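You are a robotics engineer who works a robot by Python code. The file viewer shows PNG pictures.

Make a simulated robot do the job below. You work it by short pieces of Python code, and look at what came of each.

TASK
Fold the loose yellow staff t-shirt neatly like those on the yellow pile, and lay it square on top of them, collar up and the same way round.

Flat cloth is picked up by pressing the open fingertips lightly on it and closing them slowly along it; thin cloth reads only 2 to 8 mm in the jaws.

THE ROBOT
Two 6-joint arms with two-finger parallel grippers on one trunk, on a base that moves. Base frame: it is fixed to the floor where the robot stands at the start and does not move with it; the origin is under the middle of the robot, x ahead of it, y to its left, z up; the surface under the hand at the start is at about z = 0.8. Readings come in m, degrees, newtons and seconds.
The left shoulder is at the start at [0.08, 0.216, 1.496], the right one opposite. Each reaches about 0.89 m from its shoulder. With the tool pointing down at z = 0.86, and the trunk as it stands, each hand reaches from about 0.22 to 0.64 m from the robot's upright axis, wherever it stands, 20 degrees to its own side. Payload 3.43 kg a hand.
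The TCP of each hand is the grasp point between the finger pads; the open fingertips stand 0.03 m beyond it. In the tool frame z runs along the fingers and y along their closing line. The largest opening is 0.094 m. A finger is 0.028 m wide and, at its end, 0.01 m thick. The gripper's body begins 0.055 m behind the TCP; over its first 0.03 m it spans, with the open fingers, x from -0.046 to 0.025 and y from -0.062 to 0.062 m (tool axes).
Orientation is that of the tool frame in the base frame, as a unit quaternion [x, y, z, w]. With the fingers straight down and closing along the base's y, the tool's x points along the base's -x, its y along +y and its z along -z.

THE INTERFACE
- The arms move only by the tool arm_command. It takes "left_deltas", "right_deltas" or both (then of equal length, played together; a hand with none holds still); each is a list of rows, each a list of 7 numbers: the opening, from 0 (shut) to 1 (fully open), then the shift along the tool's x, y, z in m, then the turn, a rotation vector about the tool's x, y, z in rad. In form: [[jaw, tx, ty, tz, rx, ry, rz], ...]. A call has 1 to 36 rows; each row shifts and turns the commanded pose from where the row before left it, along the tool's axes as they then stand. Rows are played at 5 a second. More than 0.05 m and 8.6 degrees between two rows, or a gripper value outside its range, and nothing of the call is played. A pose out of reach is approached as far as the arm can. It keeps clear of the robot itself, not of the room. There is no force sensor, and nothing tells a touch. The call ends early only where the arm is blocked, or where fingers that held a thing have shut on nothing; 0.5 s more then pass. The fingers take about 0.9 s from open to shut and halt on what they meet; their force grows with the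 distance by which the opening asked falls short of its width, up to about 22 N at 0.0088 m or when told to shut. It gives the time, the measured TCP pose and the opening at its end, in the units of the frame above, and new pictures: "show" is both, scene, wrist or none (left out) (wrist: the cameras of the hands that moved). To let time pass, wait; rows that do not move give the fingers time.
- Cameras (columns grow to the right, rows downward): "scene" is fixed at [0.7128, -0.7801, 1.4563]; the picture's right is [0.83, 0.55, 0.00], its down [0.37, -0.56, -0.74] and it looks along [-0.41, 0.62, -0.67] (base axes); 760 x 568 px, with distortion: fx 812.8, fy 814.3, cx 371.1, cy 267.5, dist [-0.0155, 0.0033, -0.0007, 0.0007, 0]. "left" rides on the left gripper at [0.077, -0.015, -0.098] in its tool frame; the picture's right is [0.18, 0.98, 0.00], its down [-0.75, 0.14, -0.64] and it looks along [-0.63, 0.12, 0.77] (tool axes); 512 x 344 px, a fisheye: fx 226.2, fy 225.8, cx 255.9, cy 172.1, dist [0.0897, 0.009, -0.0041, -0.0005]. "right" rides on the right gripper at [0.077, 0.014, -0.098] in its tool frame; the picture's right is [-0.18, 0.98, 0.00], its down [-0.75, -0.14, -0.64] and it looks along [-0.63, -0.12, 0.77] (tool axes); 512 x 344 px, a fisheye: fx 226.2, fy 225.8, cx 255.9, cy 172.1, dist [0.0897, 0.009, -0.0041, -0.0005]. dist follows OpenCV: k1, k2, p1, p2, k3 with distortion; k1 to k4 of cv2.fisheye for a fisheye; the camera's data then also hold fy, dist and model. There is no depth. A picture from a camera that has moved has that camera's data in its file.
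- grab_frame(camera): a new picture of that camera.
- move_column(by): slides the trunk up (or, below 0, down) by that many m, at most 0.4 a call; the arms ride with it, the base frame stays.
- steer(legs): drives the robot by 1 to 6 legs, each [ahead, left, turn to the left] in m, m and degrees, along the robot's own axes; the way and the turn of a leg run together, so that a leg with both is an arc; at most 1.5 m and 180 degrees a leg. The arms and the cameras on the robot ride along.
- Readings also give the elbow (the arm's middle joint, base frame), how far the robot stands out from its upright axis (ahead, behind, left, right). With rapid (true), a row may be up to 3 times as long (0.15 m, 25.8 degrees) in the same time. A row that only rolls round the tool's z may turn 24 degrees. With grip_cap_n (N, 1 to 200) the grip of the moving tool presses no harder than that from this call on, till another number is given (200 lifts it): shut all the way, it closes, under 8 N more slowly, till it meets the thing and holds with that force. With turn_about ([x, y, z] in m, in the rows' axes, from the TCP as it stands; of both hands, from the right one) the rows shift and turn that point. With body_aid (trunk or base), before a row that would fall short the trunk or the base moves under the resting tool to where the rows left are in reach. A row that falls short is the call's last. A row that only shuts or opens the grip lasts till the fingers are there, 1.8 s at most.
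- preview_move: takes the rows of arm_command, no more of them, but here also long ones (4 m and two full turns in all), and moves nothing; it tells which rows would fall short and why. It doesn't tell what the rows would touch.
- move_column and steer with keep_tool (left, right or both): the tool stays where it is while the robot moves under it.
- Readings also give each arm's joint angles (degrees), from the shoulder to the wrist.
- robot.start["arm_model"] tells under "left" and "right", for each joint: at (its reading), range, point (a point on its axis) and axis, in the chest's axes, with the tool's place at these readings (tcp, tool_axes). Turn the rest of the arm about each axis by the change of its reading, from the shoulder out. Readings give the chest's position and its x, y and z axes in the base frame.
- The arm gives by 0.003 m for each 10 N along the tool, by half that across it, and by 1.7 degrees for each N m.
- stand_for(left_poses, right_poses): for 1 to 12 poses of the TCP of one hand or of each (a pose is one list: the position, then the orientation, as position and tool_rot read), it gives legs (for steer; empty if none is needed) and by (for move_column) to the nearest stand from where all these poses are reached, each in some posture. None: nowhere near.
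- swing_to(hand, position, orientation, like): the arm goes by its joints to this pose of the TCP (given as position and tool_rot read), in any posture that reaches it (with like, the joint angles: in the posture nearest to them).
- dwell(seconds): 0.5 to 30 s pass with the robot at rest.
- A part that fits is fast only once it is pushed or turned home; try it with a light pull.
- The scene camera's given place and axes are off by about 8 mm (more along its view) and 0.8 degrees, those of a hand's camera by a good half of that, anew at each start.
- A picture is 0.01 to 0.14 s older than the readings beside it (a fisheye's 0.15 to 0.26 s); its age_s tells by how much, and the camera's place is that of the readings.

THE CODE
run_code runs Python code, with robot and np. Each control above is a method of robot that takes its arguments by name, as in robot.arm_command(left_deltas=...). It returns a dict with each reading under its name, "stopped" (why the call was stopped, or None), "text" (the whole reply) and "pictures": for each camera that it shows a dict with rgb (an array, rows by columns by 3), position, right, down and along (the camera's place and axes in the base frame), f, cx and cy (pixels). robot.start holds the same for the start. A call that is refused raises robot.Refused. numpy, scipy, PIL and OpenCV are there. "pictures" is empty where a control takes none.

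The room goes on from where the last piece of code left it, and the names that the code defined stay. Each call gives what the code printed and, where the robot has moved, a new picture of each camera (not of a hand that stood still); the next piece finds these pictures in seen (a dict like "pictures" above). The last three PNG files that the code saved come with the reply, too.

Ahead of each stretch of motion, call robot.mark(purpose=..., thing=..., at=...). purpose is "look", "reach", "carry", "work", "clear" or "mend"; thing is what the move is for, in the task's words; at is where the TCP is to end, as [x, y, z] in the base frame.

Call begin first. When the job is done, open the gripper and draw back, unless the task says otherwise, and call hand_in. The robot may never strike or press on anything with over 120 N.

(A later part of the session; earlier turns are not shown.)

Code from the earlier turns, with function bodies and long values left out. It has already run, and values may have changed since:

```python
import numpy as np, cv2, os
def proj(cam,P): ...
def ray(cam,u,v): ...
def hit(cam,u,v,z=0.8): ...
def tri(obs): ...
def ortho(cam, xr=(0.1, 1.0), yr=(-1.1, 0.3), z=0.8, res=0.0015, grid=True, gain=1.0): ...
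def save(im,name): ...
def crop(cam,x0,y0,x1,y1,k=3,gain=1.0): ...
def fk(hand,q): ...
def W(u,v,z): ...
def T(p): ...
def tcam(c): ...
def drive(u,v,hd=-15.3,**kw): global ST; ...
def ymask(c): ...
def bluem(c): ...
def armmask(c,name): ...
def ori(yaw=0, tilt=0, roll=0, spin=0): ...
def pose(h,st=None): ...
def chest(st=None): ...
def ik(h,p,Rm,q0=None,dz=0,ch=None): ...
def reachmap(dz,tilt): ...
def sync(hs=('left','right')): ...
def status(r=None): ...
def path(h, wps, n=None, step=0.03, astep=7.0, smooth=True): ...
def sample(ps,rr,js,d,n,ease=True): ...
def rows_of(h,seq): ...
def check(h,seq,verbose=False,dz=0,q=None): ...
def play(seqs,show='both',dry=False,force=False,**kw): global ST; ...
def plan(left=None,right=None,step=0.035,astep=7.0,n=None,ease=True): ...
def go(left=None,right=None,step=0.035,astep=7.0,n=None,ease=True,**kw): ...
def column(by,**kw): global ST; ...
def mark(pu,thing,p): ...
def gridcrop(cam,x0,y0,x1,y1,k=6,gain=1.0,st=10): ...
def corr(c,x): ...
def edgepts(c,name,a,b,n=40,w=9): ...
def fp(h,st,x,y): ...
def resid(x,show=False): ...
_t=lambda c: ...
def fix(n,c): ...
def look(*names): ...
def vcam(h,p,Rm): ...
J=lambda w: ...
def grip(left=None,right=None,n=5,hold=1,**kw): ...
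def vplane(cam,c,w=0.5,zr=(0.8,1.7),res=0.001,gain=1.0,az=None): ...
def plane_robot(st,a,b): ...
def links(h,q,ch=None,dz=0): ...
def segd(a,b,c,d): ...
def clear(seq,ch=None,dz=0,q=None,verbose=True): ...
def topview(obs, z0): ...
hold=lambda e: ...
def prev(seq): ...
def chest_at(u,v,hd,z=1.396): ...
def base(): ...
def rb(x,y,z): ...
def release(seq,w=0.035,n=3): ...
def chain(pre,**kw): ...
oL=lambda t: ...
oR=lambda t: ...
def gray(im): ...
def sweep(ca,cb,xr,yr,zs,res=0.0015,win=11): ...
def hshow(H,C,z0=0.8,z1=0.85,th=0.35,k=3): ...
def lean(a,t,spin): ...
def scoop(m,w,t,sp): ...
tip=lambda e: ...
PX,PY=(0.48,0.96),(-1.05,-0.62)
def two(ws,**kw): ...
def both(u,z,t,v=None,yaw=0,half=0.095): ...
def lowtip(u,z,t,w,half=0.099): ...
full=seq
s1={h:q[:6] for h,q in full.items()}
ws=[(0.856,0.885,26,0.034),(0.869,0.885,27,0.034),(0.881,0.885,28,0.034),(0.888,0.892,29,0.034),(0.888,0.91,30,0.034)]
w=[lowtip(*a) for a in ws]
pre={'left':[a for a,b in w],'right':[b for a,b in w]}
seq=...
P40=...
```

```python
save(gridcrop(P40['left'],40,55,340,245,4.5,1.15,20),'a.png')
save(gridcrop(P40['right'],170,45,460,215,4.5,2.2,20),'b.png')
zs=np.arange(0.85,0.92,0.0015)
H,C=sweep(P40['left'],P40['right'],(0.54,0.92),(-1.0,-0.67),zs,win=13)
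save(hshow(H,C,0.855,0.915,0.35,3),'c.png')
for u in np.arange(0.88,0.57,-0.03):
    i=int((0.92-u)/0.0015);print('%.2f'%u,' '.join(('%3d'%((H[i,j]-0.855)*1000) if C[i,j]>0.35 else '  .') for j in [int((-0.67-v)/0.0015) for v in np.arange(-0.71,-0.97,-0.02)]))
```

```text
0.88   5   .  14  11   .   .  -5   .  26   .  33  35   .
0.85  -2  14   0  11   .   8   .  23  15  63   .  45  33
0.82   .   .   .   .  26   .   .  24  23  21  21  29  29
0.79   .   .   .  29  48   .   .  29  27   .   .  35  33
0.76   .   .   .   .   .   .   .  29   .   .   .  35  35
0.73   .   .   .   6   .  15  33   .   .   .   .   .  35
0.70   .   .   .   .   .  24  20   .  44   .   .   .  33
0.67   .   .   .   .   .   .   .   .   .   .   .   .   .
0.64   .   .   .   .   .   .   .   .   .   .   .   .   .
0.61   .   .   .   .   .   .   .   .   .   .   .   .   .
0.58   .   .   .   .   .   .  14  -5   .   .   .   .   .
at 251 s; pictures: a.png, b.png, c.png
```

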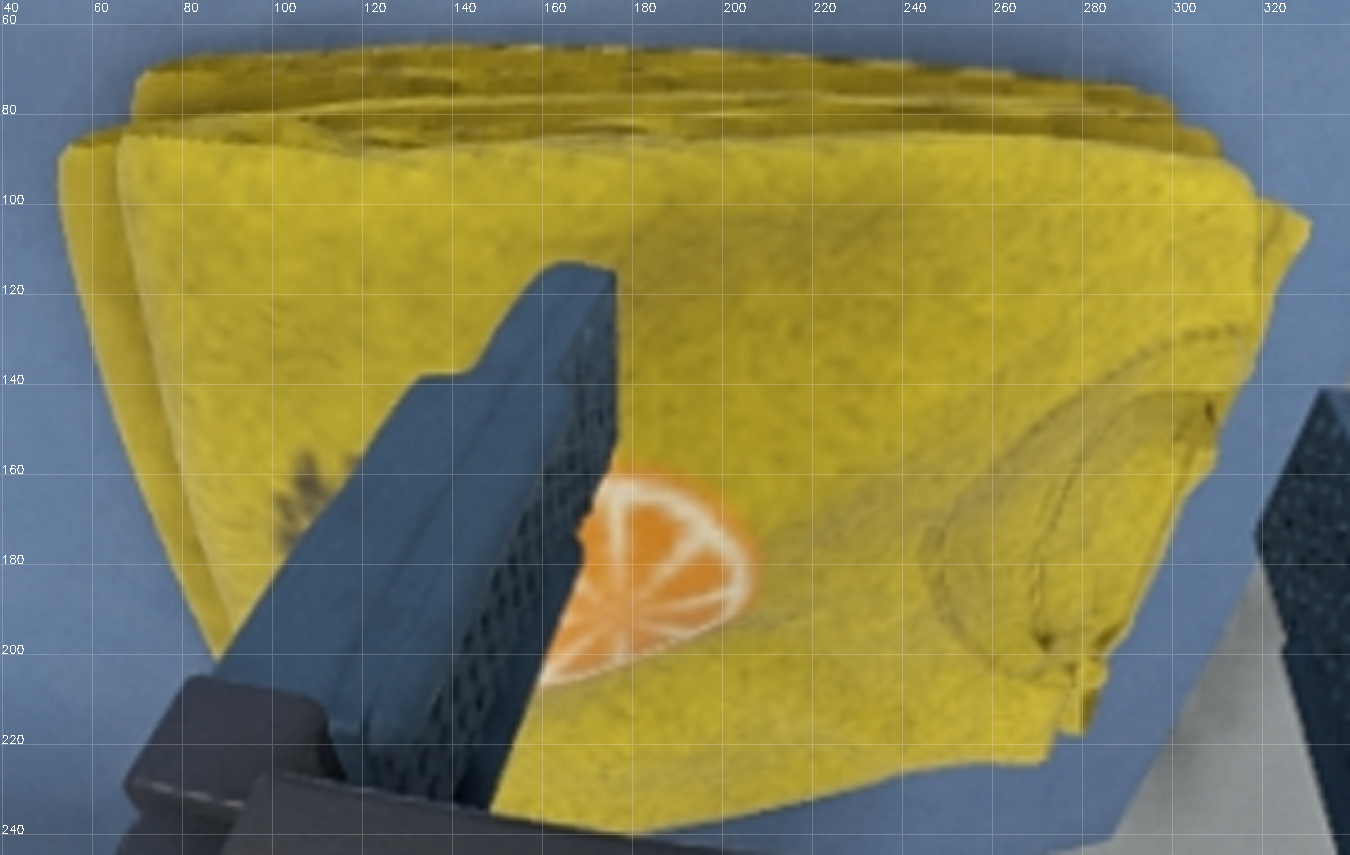

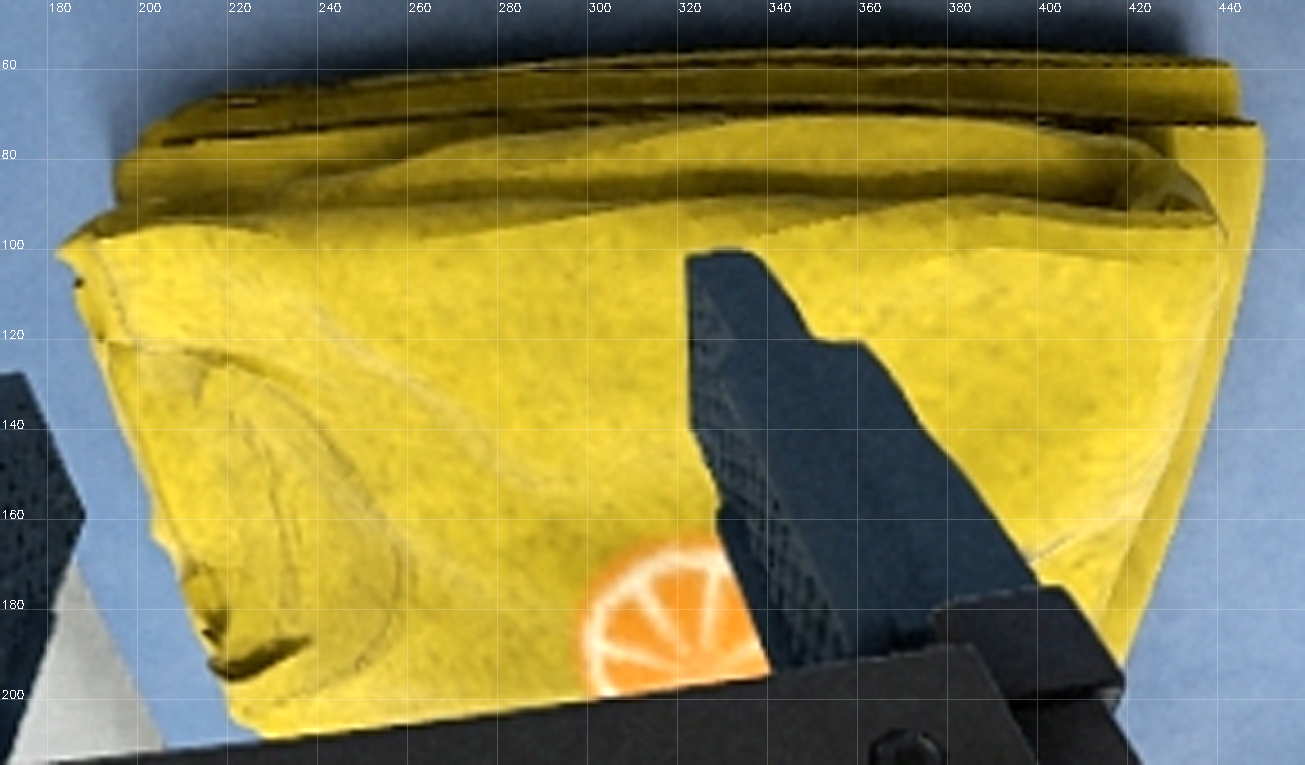

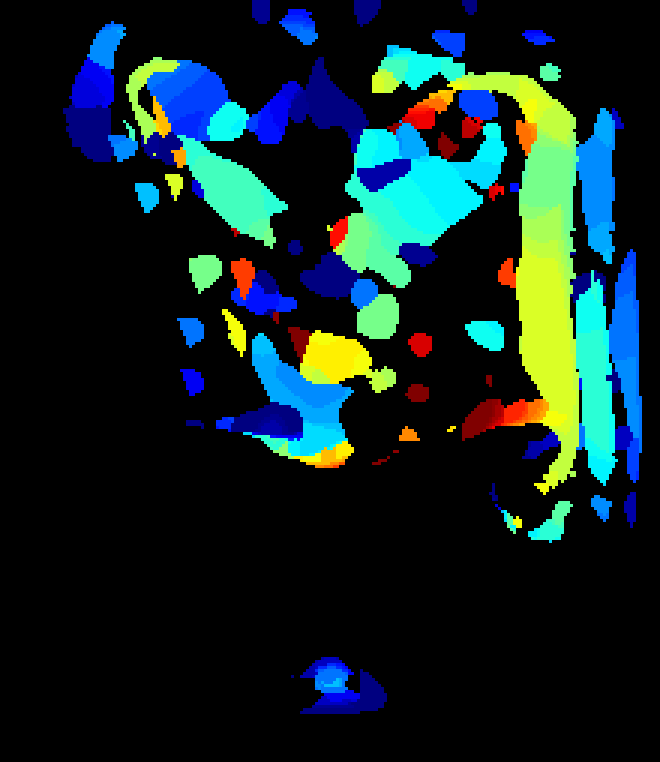

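```python
Lc,Rc=P40['left'],P40['right']
print('far right hem',tri([(Lc,280,218),(Rc,182,100.5)]))
print('far right shoulder',tri([(Lc,272,224),(Rc,192,98)]))
print('collar low',tri([(Lc,245,178),(Rc,259,171)]))
print('logo top',tri([(Lc,206,181),(Rc,300,187)]))
print('logo centre',tri([(Lc,178,190),(Rc,323,194)]))
for nm,c,uv in(('near left',Lc,(66,86)),('near mid L',Lc,(80,165)),('near right',Rc,(440,94)),('near mid R',Rc,(423,155)),('far left sh',Lc,(317,95)),('far left hem',Lc,(331,104)),('left mid',Lc,(200,84)),('right low',Rc,(350,70)),('right top',Rc,(330,89))):
    print(nm,[hit(c,*uv,z).round(3).tolist() for z in(0.865,0.875,0.885)])
for nm,c,uv in(('pile near left',Lc,(53,89)),('pile near mid',Lc,(72,165)),('pile near right',Rc,(450,73)),('pile near mid',Rc,(433,155)),('pile far left',Lc,(309,84)),('pile far right',Rc,(196,80)),('pile left',Lc,(200,77)),('pile right',Rc,(300,69))):
    print(nm,hit(c,*uv,0.85).round(3))
```

```text
far right hem (array([ 0.892 , -0.9541,  0.8844]), [0.0014749650342522533, 0.0014749650342521991])
far right shoulder (array([ 0.8709, -0.9584,  0.8905]), [0.0004795182727850987, 0.0004795182727852026])
collar low (array([ 0.8005, -0.8351,  0.8831]), [0.002633785989329375, 0.002633785989329333])
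logo top (array([ 0.7386, -0.8215,  0.8942]), [0.0010230453857587114, 0.0010230453857585735])
logo centre (array([ 0.7031, -0.823 ,  0.9038]), [0.002850368852884339, 0.0028503688528842535])
near left [[0.589, -0.7, 0.865], [0.593, -0.696, 0.875], [0.597, -0.692, 0.885]]
near mid L [[0.578, -0.801, 0.865], [0.583, -0.794, 0.875], [0.588, -0.786, 0.885]]
near right [[0.582, -0.953, 0.865], [0.586, -0.957, 0.875], [0.59, -0.961, 0.885]]
near mid R [[0.582, -0.872, 0.865], [0.586, -0.879, 0.875], [0.59, -0.886, 0.885]]
far left sh [[0.886, -0.707, 0.865], [0.878, -0.704, 0.875], [0.869, -0.7, 0.885]]
far left hem [[0.916, -0.719, 0.865], [0.907, -0.715, 0.875], [0.897, -0.71, 0.885]]
left mid [[0.729, -0.702, 0.865], [0.727, -0.699, 0.875], [0.725, -0.695, 0.885]]
right low [[0.68, -0.974, 0.865], [0.68, -0.977, 0.875], [0.68, -0.98, 0.885]]
right top [[0.702, -0.952, 0.865], [0.701, -0.956, 0.875], [0.7, -0.96, 0.885]]
pile near left [ 0.567 -0.707  0.85 ]
pile near mid [ 0.56  -0.812  0.85 ]
pile near right [ 0.57  -0.972  0.85 ]
pile near mid [ 0.563 -0.862  0.85 ]
pile far left [ 0.878 -0.698  0.85 ]
pile far right [ 0.886 -0.969  0.85 ]
pile left [ 0.731 -0.699  0.85 ]
pile right [ 0.737 -0.972  0.85 ]
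at 251 s; pictures: none, as the robot has not moved
```

```python
PAT=ori(3,84,0,90)
seq=plan(right=[((0.72,-0.90,1.02),ori(2,55,0,90),1),((0.715,-0.832,0.99),PAT,1),((0.715,-0.83,0.962),PAT,1)],step=0.03,astep=6)
p=np.array([0.715,-0.83,0.962])
seq['right']+=[(p-[0,0,d],PAT,1) for d in(0.007,0.013,0.018,0.02,0.02)]
check('right',seq['right'],True);clear(seq);prev(seq)
print([round(float(min((a+b@np.array([0,y,z]))[2] for y in(-0.063,0.063) for z in(0.03,-0.055,-0.12))),3) for a,b,c in seq['right']])
```

```text
right 0 [ 0.729 -0.969  1.03 ] [  -3.   30.    0.  101.   -1. -108.  -89.] err 0.0
right 1 [ 0.727 -0.957  1.029] [  -4.   26.    0.  105.   -1. -102.  -88.] err 0.0
right 2 [ 0.725 -0.944  1.028] [ -6.  23.   0. 108.  -2. -96. -87.] err 0.0
right 3 [ 0.724 -0.932  1.026] [ -7.  19.   0. 111.  -3. -90. -86.] err 0.0
right 4 [ 0.722 -0.919  1.024] [ -9.  16.   0. 113.  -5. -82. -84.] err 0.0
right 5 [ 0.721 -0.907  1.021] [-11.  13.   0. 114.  -7. -75. -83.] err 0.0
right 6 [ 0.719 -0.893  1.019] [-13.  10.   0. 114. -10. -66. -80.] err 0.0
right 7 [ 0.718 -0.877  1.015] [-16.   7.   0. 113. -14. -58. -76.] err 0.0
right 8 [ 0.717 -0.86   1.011] [-19.   5.   0. 111. -20. -49. -71.] err 0.0
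right 9 [ 0.716 -0.845  1.004] [-21.   4.   0. 108. -27. -40. -64.] err 0.0
right 10 [ 0.715 -0.835  0.996] [-23.   2.   0. 104. -39. -32. -53.] err 0.0
right 11 [ 0.715 -0.831  0.979] [-24.   2.   0.  99. -50. -26. -41.] err 0.0
right 12 [ 0.715 -0.83   0.962] [-24.   2.   0.  96. -55. -24. -35.] err 0.0
right 13 [ 0.715 -0.83   0.955] [-24.   2.   0.  95. -57. -24. -33.] err 0.0
right 14 [ 0.715 -0.83   0.949] [-24.   2.   0.  94. -59. -23. -31.] err 0.0
right 15 [ 0.715 -0.83   0.944] [-24.   2.   0.  93. -61. -23. -29.] err 0.0
right 16 [ 0.715 -0.83   0.942] [-24.   2.   0.  93. -62. -23. -28.] err 0.0
right 17 [ 0.715 -0.83   0.942] [-24.   2.   0.  93. -62. -23. -28.] err 0.0
right rows 18 bad 0 max joint step 11.6 end [-24.   2.   0.  93. -62. -23. -28.]
arm gap (np.float64(0.067), 10, 2, 2) lowest 0.913 to column 0.232 ik err 0.0 {'left': array([ -15.,   33.,    0.,   95.,   -6., -109.,  -77.]), 'right': array([-24.,   2.,   0.,  93., -62., -23., -28.])}
every row is in reach
[0.978, 0.972, 0.967, 0.962, 0.958, 0.953, 0.949, 0.946, 0.941, 0.936, 0.929, 0.913, 0.896, 0.889, 0.883, 0.878, 0.876, 0.876]
at 251 s; pictures: scene
```

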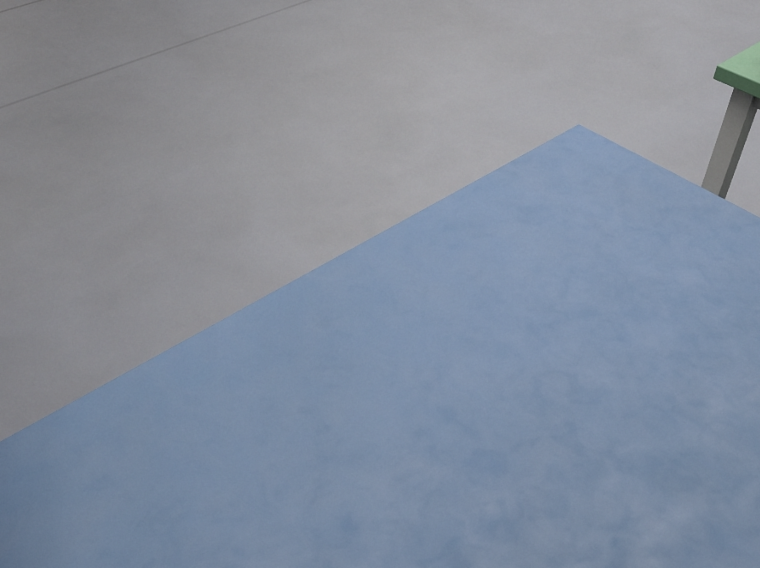

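```python
status()
P=look('left','right')
import inspect
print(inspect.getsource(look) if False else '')
print(type(P), P.keys() if hasattr(P,'keys') else None)
from PIL import Image
a=np.hstack([P['left']['rgb'],P['right']['rgb']])
Image.fromarray(a).resize((a.shape[1]*2,a.shape[0]*2),Image.LANCZOS).save('a.png')
print(len(seq) if hasattr(seq,'__len__') else seq)
```

```text
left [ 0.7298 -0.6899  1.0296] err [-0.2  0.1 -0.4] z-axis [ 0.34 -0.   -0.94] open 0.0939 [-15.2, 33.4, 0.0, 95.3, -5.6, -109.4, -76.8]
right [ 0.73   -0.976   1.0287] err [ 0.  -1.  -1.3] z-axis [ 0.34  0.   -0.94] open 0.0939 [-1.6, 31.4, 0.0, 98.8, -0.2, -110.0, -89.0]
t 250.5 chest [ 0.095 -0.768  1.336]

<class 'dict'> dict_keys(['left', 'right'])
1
at 251 s; pictures: none, as the robot has not moved
```

View /tmp/a.png

```text
The path /tmp/a.png does not exist. Please provide a valid path.
```

```python
import os
print(os.getcwd())
im=Image.fromarray(a).resize((a.shape[1]*2,a.shape[0]*2),Image.LANCZOS)
try:
    save(np.array(im),'a.png')
except Exception as e:
    print('err',e)
print(seq)
```

```text
/workdir/runs/start0
{'right': [(array([ 0.7289, -0.9685,  1.0299]), array([[ 0.0031, -0.9193,  0.3935],
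       [-1.    , -0.0025,  0.002 ],
       [-0.0009, -0.3935, -0.9193]]), np.float64(1.0)), (array([ 0.727 , -0.9565,  1.0291]), array([[ 0.0088, -0.875 ,  0.484 ],
       [-1.    , -0.0067,  0.0061],
       [-0.002 , -0.484 , -0.875 ]]), np.float64(1.0)), (array([ 0.7252, -0.9444,  1.0278]), array([[ 0.0146, -0.8218,  0.5695],
       [-0.9999, -0.0105,  0.0105],
       [-0.0026, -0.5696, -0.8219]]), np.float64(1.0)), (array([ 0.7236, -0.932 ,  1.026 ]), array([[ 0.0205, -0.7603,  0.6492],
       [-0.9998, -0.0139,  0.0153],
       [-0.0026, -0.6494, -0.7604]]), np.float64(1.0)), (array([ 0.722 , -0.9194,  1.0238]), array([[ 0.0263, -0.691 ,  0.7223],
       [-0.9997, -0.0167,  0.0204],
       [-0.002 , -0.7226, -0.6912]]), np.float64(1.0)), (array([ 0.7207, -0.9066,  1.0213]), array([[ 0.032 , -0.6147,  0.7881],
       [-0.9995, -0.019 ,  0.0258],
       [-0.0008, -0.7885, -0.615 ]]), np.float64(1.0)), (array([ 0.7194, -0.8932,  1.0187]), array([[ 0.0366, -0.5322,  0.8458],
       [-0.9993, -0.0191,  0.0312],
       [-0.0004, -0.8464, -0.5325]]), np.float64(1.0)), (array([ 0.718 , -0.877 ,  1.0153]), array([[ 0.04  , -0.4443,  0.895 ],
       [-0.9992, -0.017 ,  0.0363],
       [-0.0009, -0.8957, -0.4446]]), np.float64(1.0)), (array([ 0.7168, -0.8601,  1.0107]), array([[ 0.0435, -0.3518,  0.935 ],
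       [-0.9991, -0.0143,  0.0411],
       [-0.0011, -0.9359, -0.3521]]), np.float64(1.0)), (array([ 0.7157, -0.8452,  1.0044]), array([[ 0.0471, -0.2559,  0.9656],
       [-0.9989, -0.0111,  0.0457],
       [-0.0009, -0.9667, -0.2561]]), np.float64(1.0)), (array([ 0.7151, -0.8348,  0.9957]), array([[ 0.0505, -0.1573,  0.9863],
       [-0.9987, -0.0075,  0.05  ],
       [-0.0004, -0.9875, -0.1574]]), np.float64(1.0)), (array([ 0.715 , -0.8307,  0.979 ]), array([[ 0.0523, -0.1044,  0.9932],
       [-0.9986, -0.0055,  0.052 ],
       [ 0.    , -0.9945, -0.1045]]), np.float64(1.0)), (array([ 0.715, -0.83 ,  0.962]), array([[ 0.0523, -0.1044,  0.9932],
       [-0.9986, -0.0055,  0.052 ],
       [ 0.    , -0.9945, -0.1045]]), np.float64(1.0)), (array([ 0.715, -0.83 ,  0.955]), array([[ 0.0523, -0.1044,  0.9932],
       [-0.9986, -0.0055,  0.052 ],
       [-0.    , -0.9945, -0.1045]]), 1), (array([ 0.715, -0.83 ,  0.949]), array([[ 0.0523, -0.1044,  0.9932],
       [-0.9986, -0.0055,  0.052 ],
       [-0.    , -0.9945, -0.1045]]), 1), (array([ 0.715, -0.83 ,  0.944]), array([[ 0.0523, -0.1044,  0.9932],
       [-0.9986, -0.0055,  0.052 ],
       [-0.    , -0.9945, -0.1045]]), 1), (array([ 0.715, -0.83 ,  0.942]), array([[ 0.0523, -0.1044,  0.9932],
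       [-0.9986, -0.0055,  0.052 ],
       [-0.    , -0.9945, -0.1045]]), 1), (array([ 0.715, -0.83 ,  0.942]), array([[ 0.0523, -0.1044,  0.9932],
       [-0.9986, -0.0055,  0.052 ],
       [-0.    , -0.9945, -0.1045]]), 1)]}
at 251 s; pictures: none, as the robot has not moved
```

View /workdir/runs/start0/a.png

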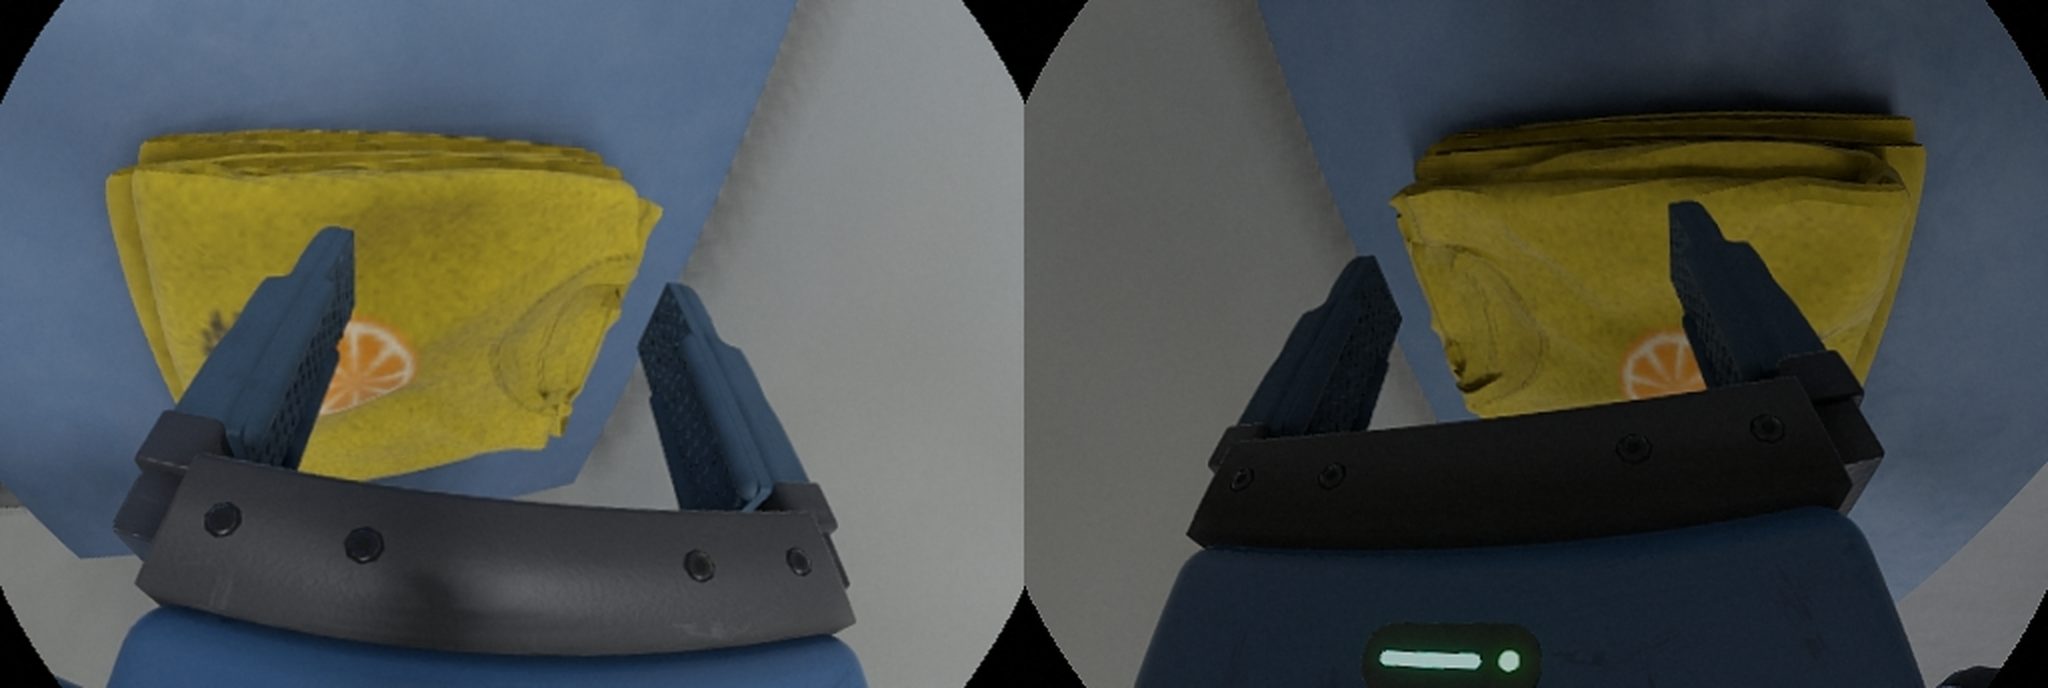

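```python
mark('work','folded t-shirt',(0.715,-0.83,0.942))
r=play(seq)
status()
Pp=look('left','right')
a=np.hstack([Pp['left']['rgb'],Pp['right']['rgb']])
Image.fromarray(a).resize((a.shape[1]*2,a.shape[0]*2),Image.LANCZOS).save('b.png')
```

```text
right rows 18 bad 0 max joint step 11.6 end [-24.   2.   0.  93. -62. -23. -28.]
left [ 0.7295 -0.69    1.03  ] err [-0.5  0.   0. ] z-axis [ 0.34 -0.   -0.94] open 0.0939 [-15.2, 33.4, 0.0, 95.3, -5.6, -109.4, -76.8]
right [ 0.7153 -0.8301  0.9407] err [ 0.3 -0.1 -1.3] z-axis [ 0.99  0.05 -0.1 ] open 0.0939 [-23.6, 1.9, 0.0, 92.5, -62.5, -22.5, -27.2]
t 254.3 chest [ 0.095 -0.768  1.336]
left [ 0.7295 -0.69    1.03  ] err [-0.5  0.   0. ] z-axis [ 0.34 -0.   -0.94] open 0.0939 [-15.2, 33.4, 0.0, 95.3, -5.6, -109.4, -76.8]
right [ 0.7153 -0.8301  0.9407] err [ 0.3 -0.1 -1.3] z-axis [ 0.99  0.05 -0.1 ] open 0.0939 [-23.6, 1.9, 0.0, 92.5, -62.5, -22.5, -27.2]
t 254.3 chest [ 0.095 -0.768  1.336]
at 255 s; pictures: scene, right
```

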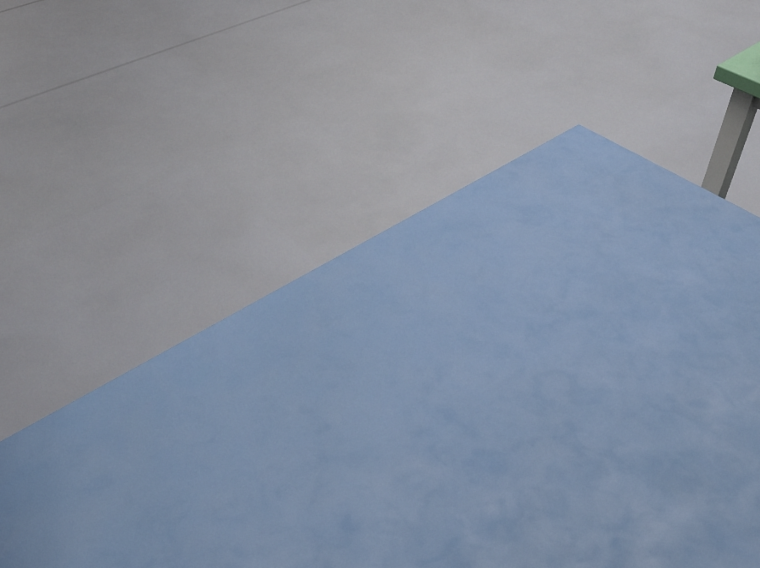

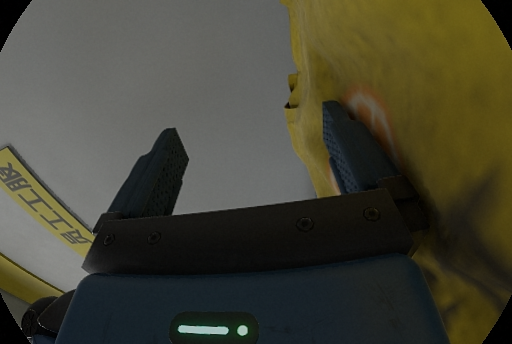

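View /workdir/runs/start0/b.png

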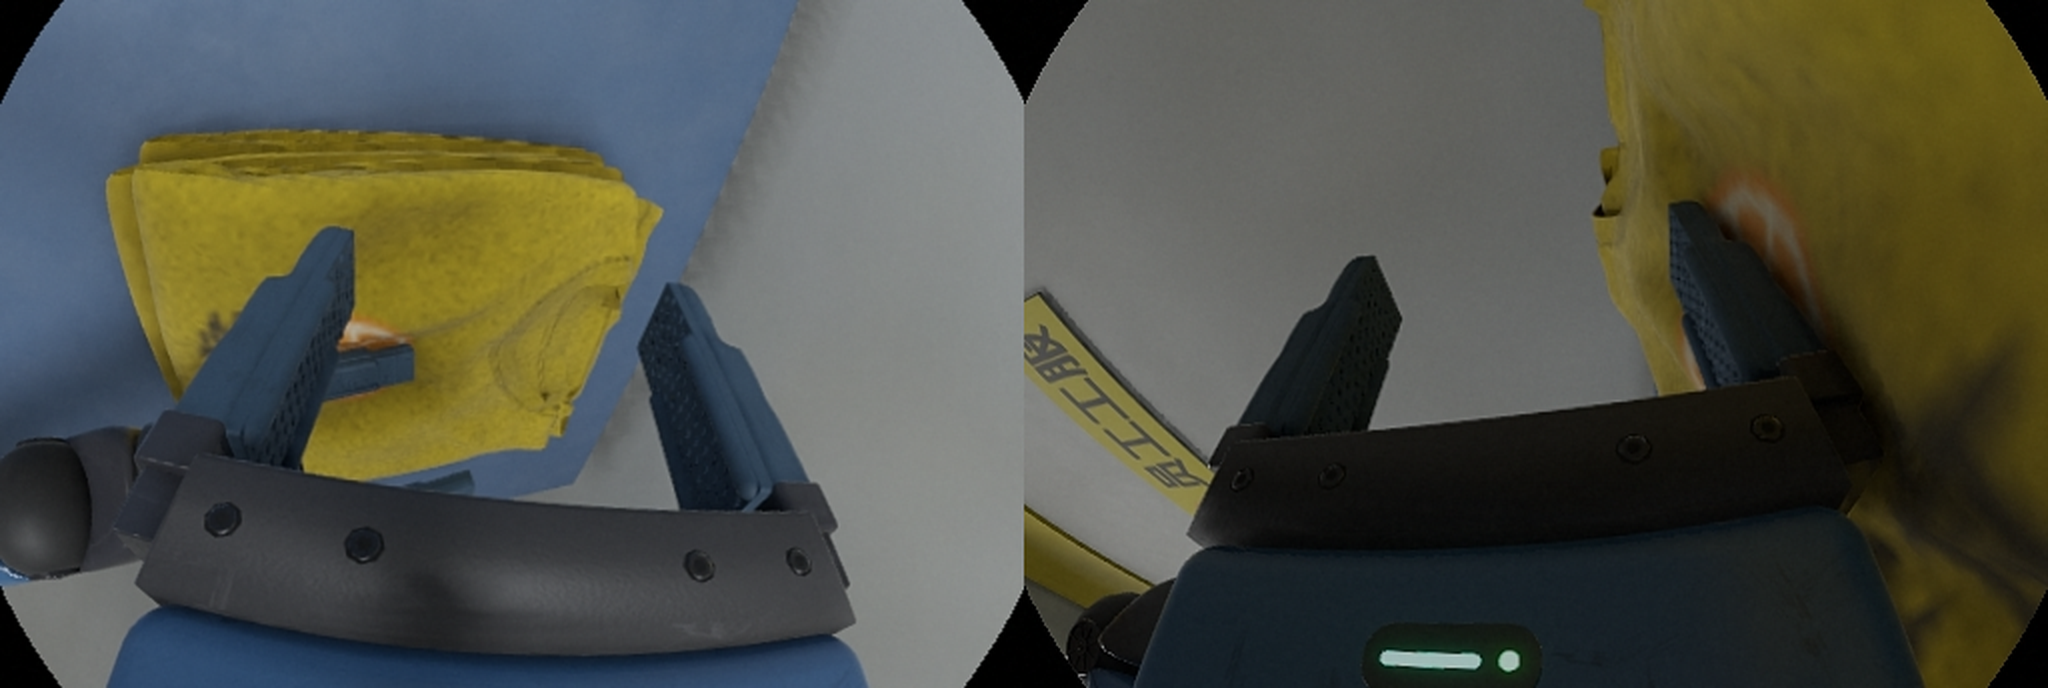

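```python
PAT=ori(3,84,0,90)
s1=plan(right=[((0.715,-0.83,0.975),PAT,1),((0.70,-0.85,1.01),PAT,1),((0.60,-0.97,1.05),oR(35),1)],
        left=[((0.73,-0.69,1.03),oL(20),1),((0.70,-0.68,1.04),oL(26),1),((0.60,-0.68,1.05),oL(35),1)])
print({k:len(v) for k,v in s1.items()})
for k in s1:
    for p,R,j in s1[k]: print(k,np.round(p,3),np.round(R[:,2],2),j)
print(prev(s1))
print(clear(s1))
```

```text
{'left': 11, 'right': 11}
left [ 0.73 -0.69  1.03] [ 0.34  0.   -0.94] 1.0
left [ 0.722 -0.687  1.033] [ 0.38  0.   -0.93] 1.0
left [ 0.697 -0.68   1.04 ] [ 0.44 -0.   -0.9 ] 1.0
left [ 0.68  -0.68   1.043] [ 0.46  0.   -0.89] 1.0
left [ 0.663 -0.68   1.045] [ 0.48  0.   -0.88] 1.0
left [ 0.648 -0.68   1.047] [ 0.5   0.   -0.87] 1.0
left [ 0.634 -0.68   1.048] [ 0.51  0.   -0.86] 1.0
left [ 0.621 -0.68   1.049] [ 0.53  0.   -0.85] 1.0
left [ 0.611 -0.68   1.05 ] [ 0.55  0.   -0.84] 1.0
left [ 0.603 -0.68   1.05 ] [ 0.57  0.   -0.82] 1.0
left [ 0.6  -0.68  1.05] [ 0.57  0.   -0.82] 1.0
right [ 0.715 -0.83   0.96 ] [ 0.99  0.05 -0.1 ] 1.0
right [ 0.711 -0.835  0.991] [ 0.99  0.05 -0.1 ] 1.0
right [ 0.698 -0.853  1.012] [ 0.99  0.05 -0.12] 1.0
right [ 0.686 -0.868  1.021] [ 0.97  0.04 -0.23] 1.0
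right [ 0.674 -0.883  1.029] [ 0.94  0.04 -0.34] 1.0
right [ 0.661 -0.899  1.036] [ 0.9   0.03 -0.44] 1.0
right [ 0.648 -0.914  1.042] [ 0.84  0.02 -0.54] 1.0
right [ 0.635 -0.93   1.046] [ 0.78  0.02 -0.63] 1.0
right [ 0.621 -0.946  1.048] [ 0.7   0.01 -0.71] 1.0
right [ 0.607 -0.962  1.05 ] [ 0.62  0.   -0.79] 1.0
right [ 0.6  -0.97  1.05] [ 0.57  0.   -0.82] 1.0
every row is in reach
True
arm gap (np.float64(0.073), 1, 2, 2) lowest 0.924 to column 0.231 ik err 0.0 {'left': array([ -22.,   12.,    0.,  131.,  -14., -109.,  -76.]), 'right': array([  -3.,    9.,    0.,  135.,   -2., -109.,  -88.])}
{'left': array([ -21.9521,   11.521 ,    0.    ,  131.108 ,  -13.5188, -109.2541,
        -75.694 ]), 'right': array([  -3.257 ,    8.9847,    0.    ,  134.7939,   -1.5659, -108.8022,
        -88.375 ])}
at 258 s; pictures: scene
```

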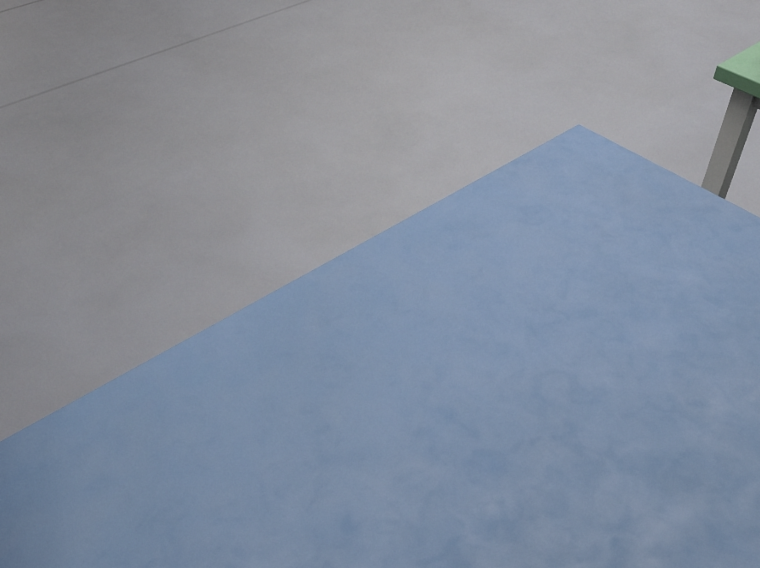

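```python
mark('clear','folded t-shirt',(0.60,-0.97,1.05))
r=play(s1)
P41=look('left','right')
a=np.hstack([P41['left']['rgb'],P41['right']['rgb']])
Image.fromarray(a).resize((a.shape[1]*2,a.shape[0]*2),Image.LANCZOS).save('c.png')
import inspect
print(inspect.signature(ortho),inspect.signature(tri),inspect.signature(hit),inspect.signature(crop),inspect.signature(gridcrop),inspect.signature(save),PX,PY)
```

```text
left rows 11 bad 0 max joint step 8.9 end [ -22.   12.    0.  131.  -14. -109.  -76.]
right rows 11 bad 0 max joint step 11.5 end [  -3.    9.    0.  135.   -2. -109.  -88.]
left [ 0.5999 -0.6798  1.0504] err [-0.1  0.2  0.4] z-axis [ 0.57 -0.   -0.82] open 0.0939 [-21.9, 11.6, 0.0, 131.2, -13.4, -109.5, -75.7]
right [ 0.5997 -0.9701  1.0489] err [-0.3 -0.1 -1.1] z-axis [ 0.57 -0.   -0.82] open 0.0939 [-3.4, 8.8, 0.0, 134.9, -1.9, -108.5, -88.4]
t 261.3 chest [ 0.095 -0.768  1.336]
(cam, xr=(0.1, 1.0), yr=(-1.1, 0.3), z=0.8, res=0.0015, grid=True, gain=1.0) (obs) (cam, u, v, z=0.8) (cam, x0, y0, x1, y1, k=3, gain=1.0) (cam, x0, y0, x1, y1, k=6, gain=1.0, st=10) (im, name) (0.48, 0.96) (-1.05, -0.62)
at 261 s; pictures: scene, right, left
```

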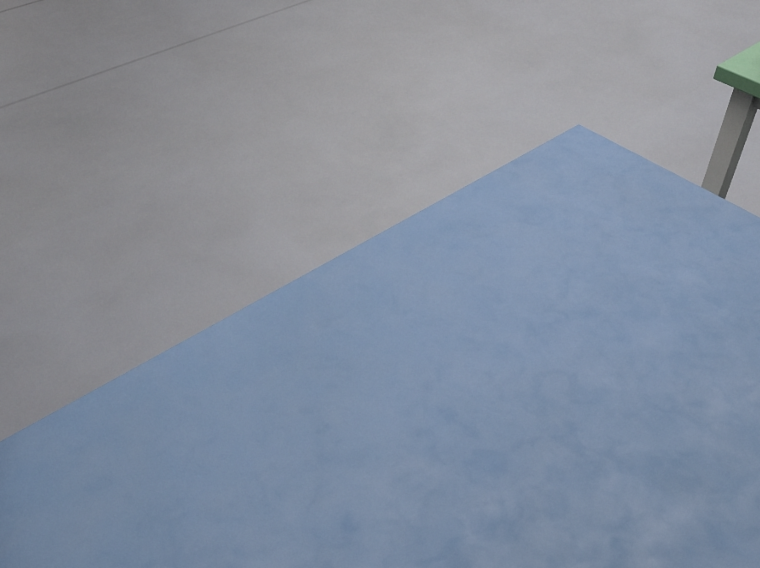

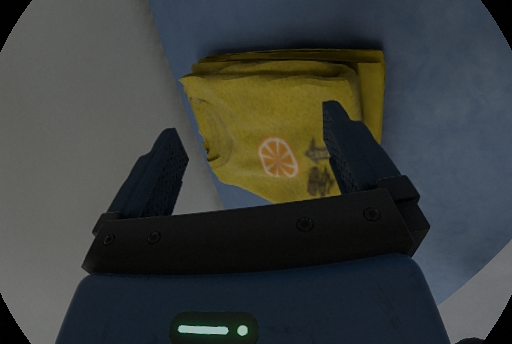

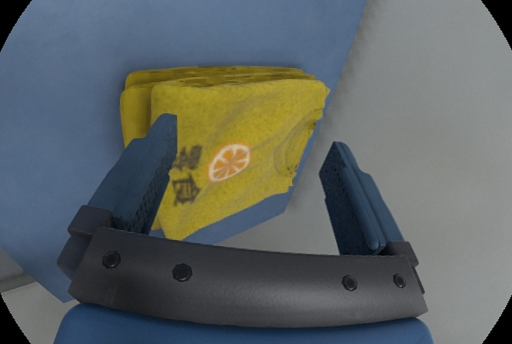

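View /workdir/runs/start0/c.png

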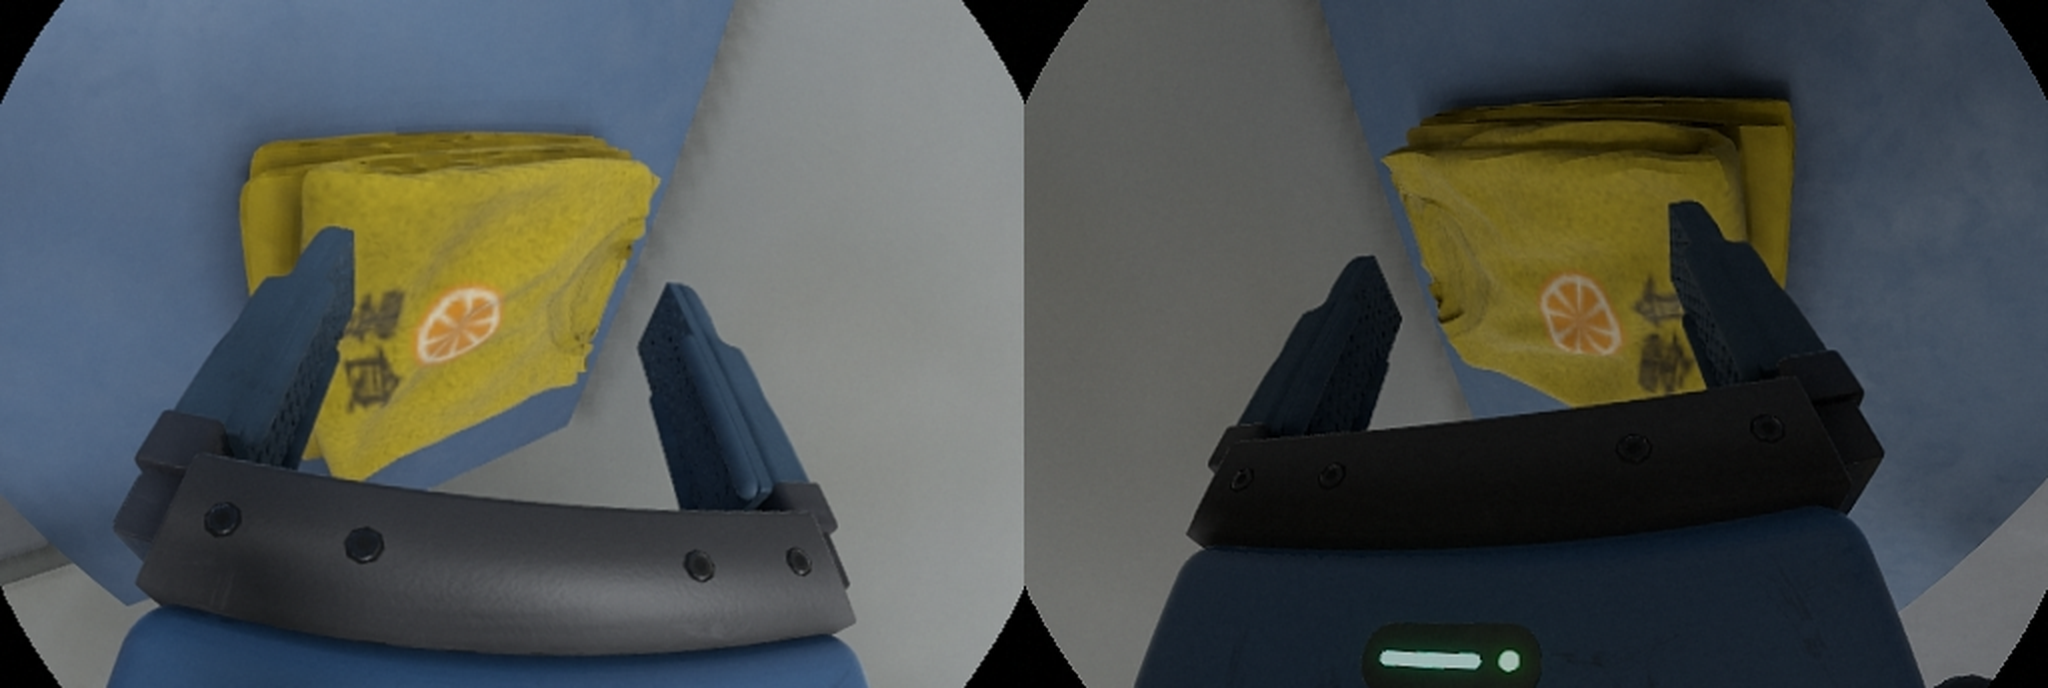

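```python
oa=np.array(ortho(P41['left'],PX,PY,z=0.88,res=0.0007,gain=1.1))
ob=np.array(ortho(P41['right'],PX,PY,z=0.88,res=0.0007,gain=1.8))
save(np.hstack([oa,ob]),'d.png')
try:
    print(tri([(P41['left'],461/2,326/2),(P41['right'],(1578-1024)/2,318/2)]))
except Exception as e: print(e)
```

```text
(array([ 0.7013, -0.8251,  0.8867]), [7.740677944999063e-05, 7.740677944999002e-05])
at 261 s; pictures: d.png
```

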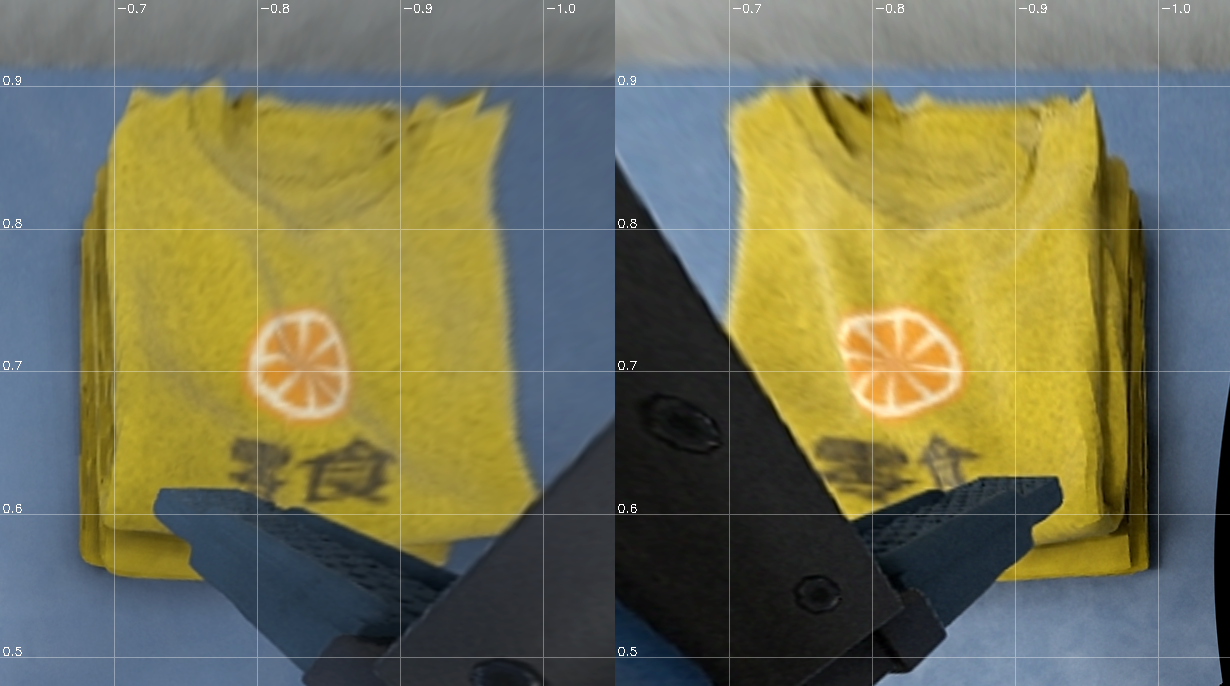

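View /workdir/runs/start0/d.png

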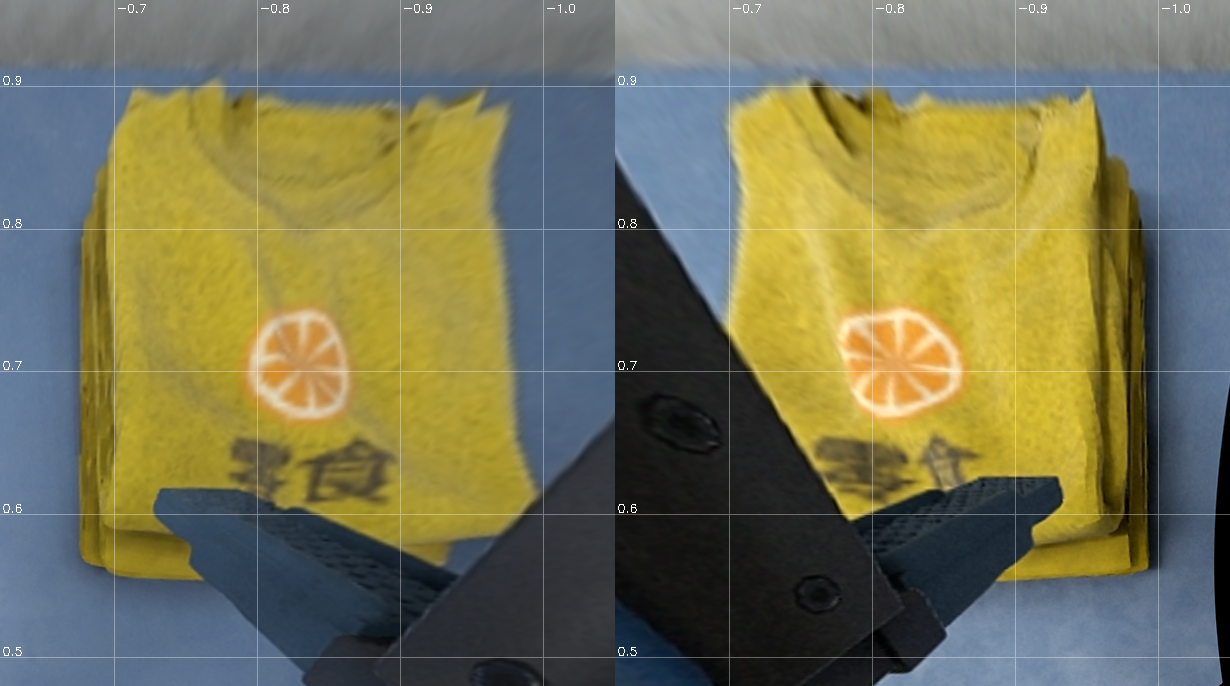

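Request:
hand_in()

```text
Handed in.
```

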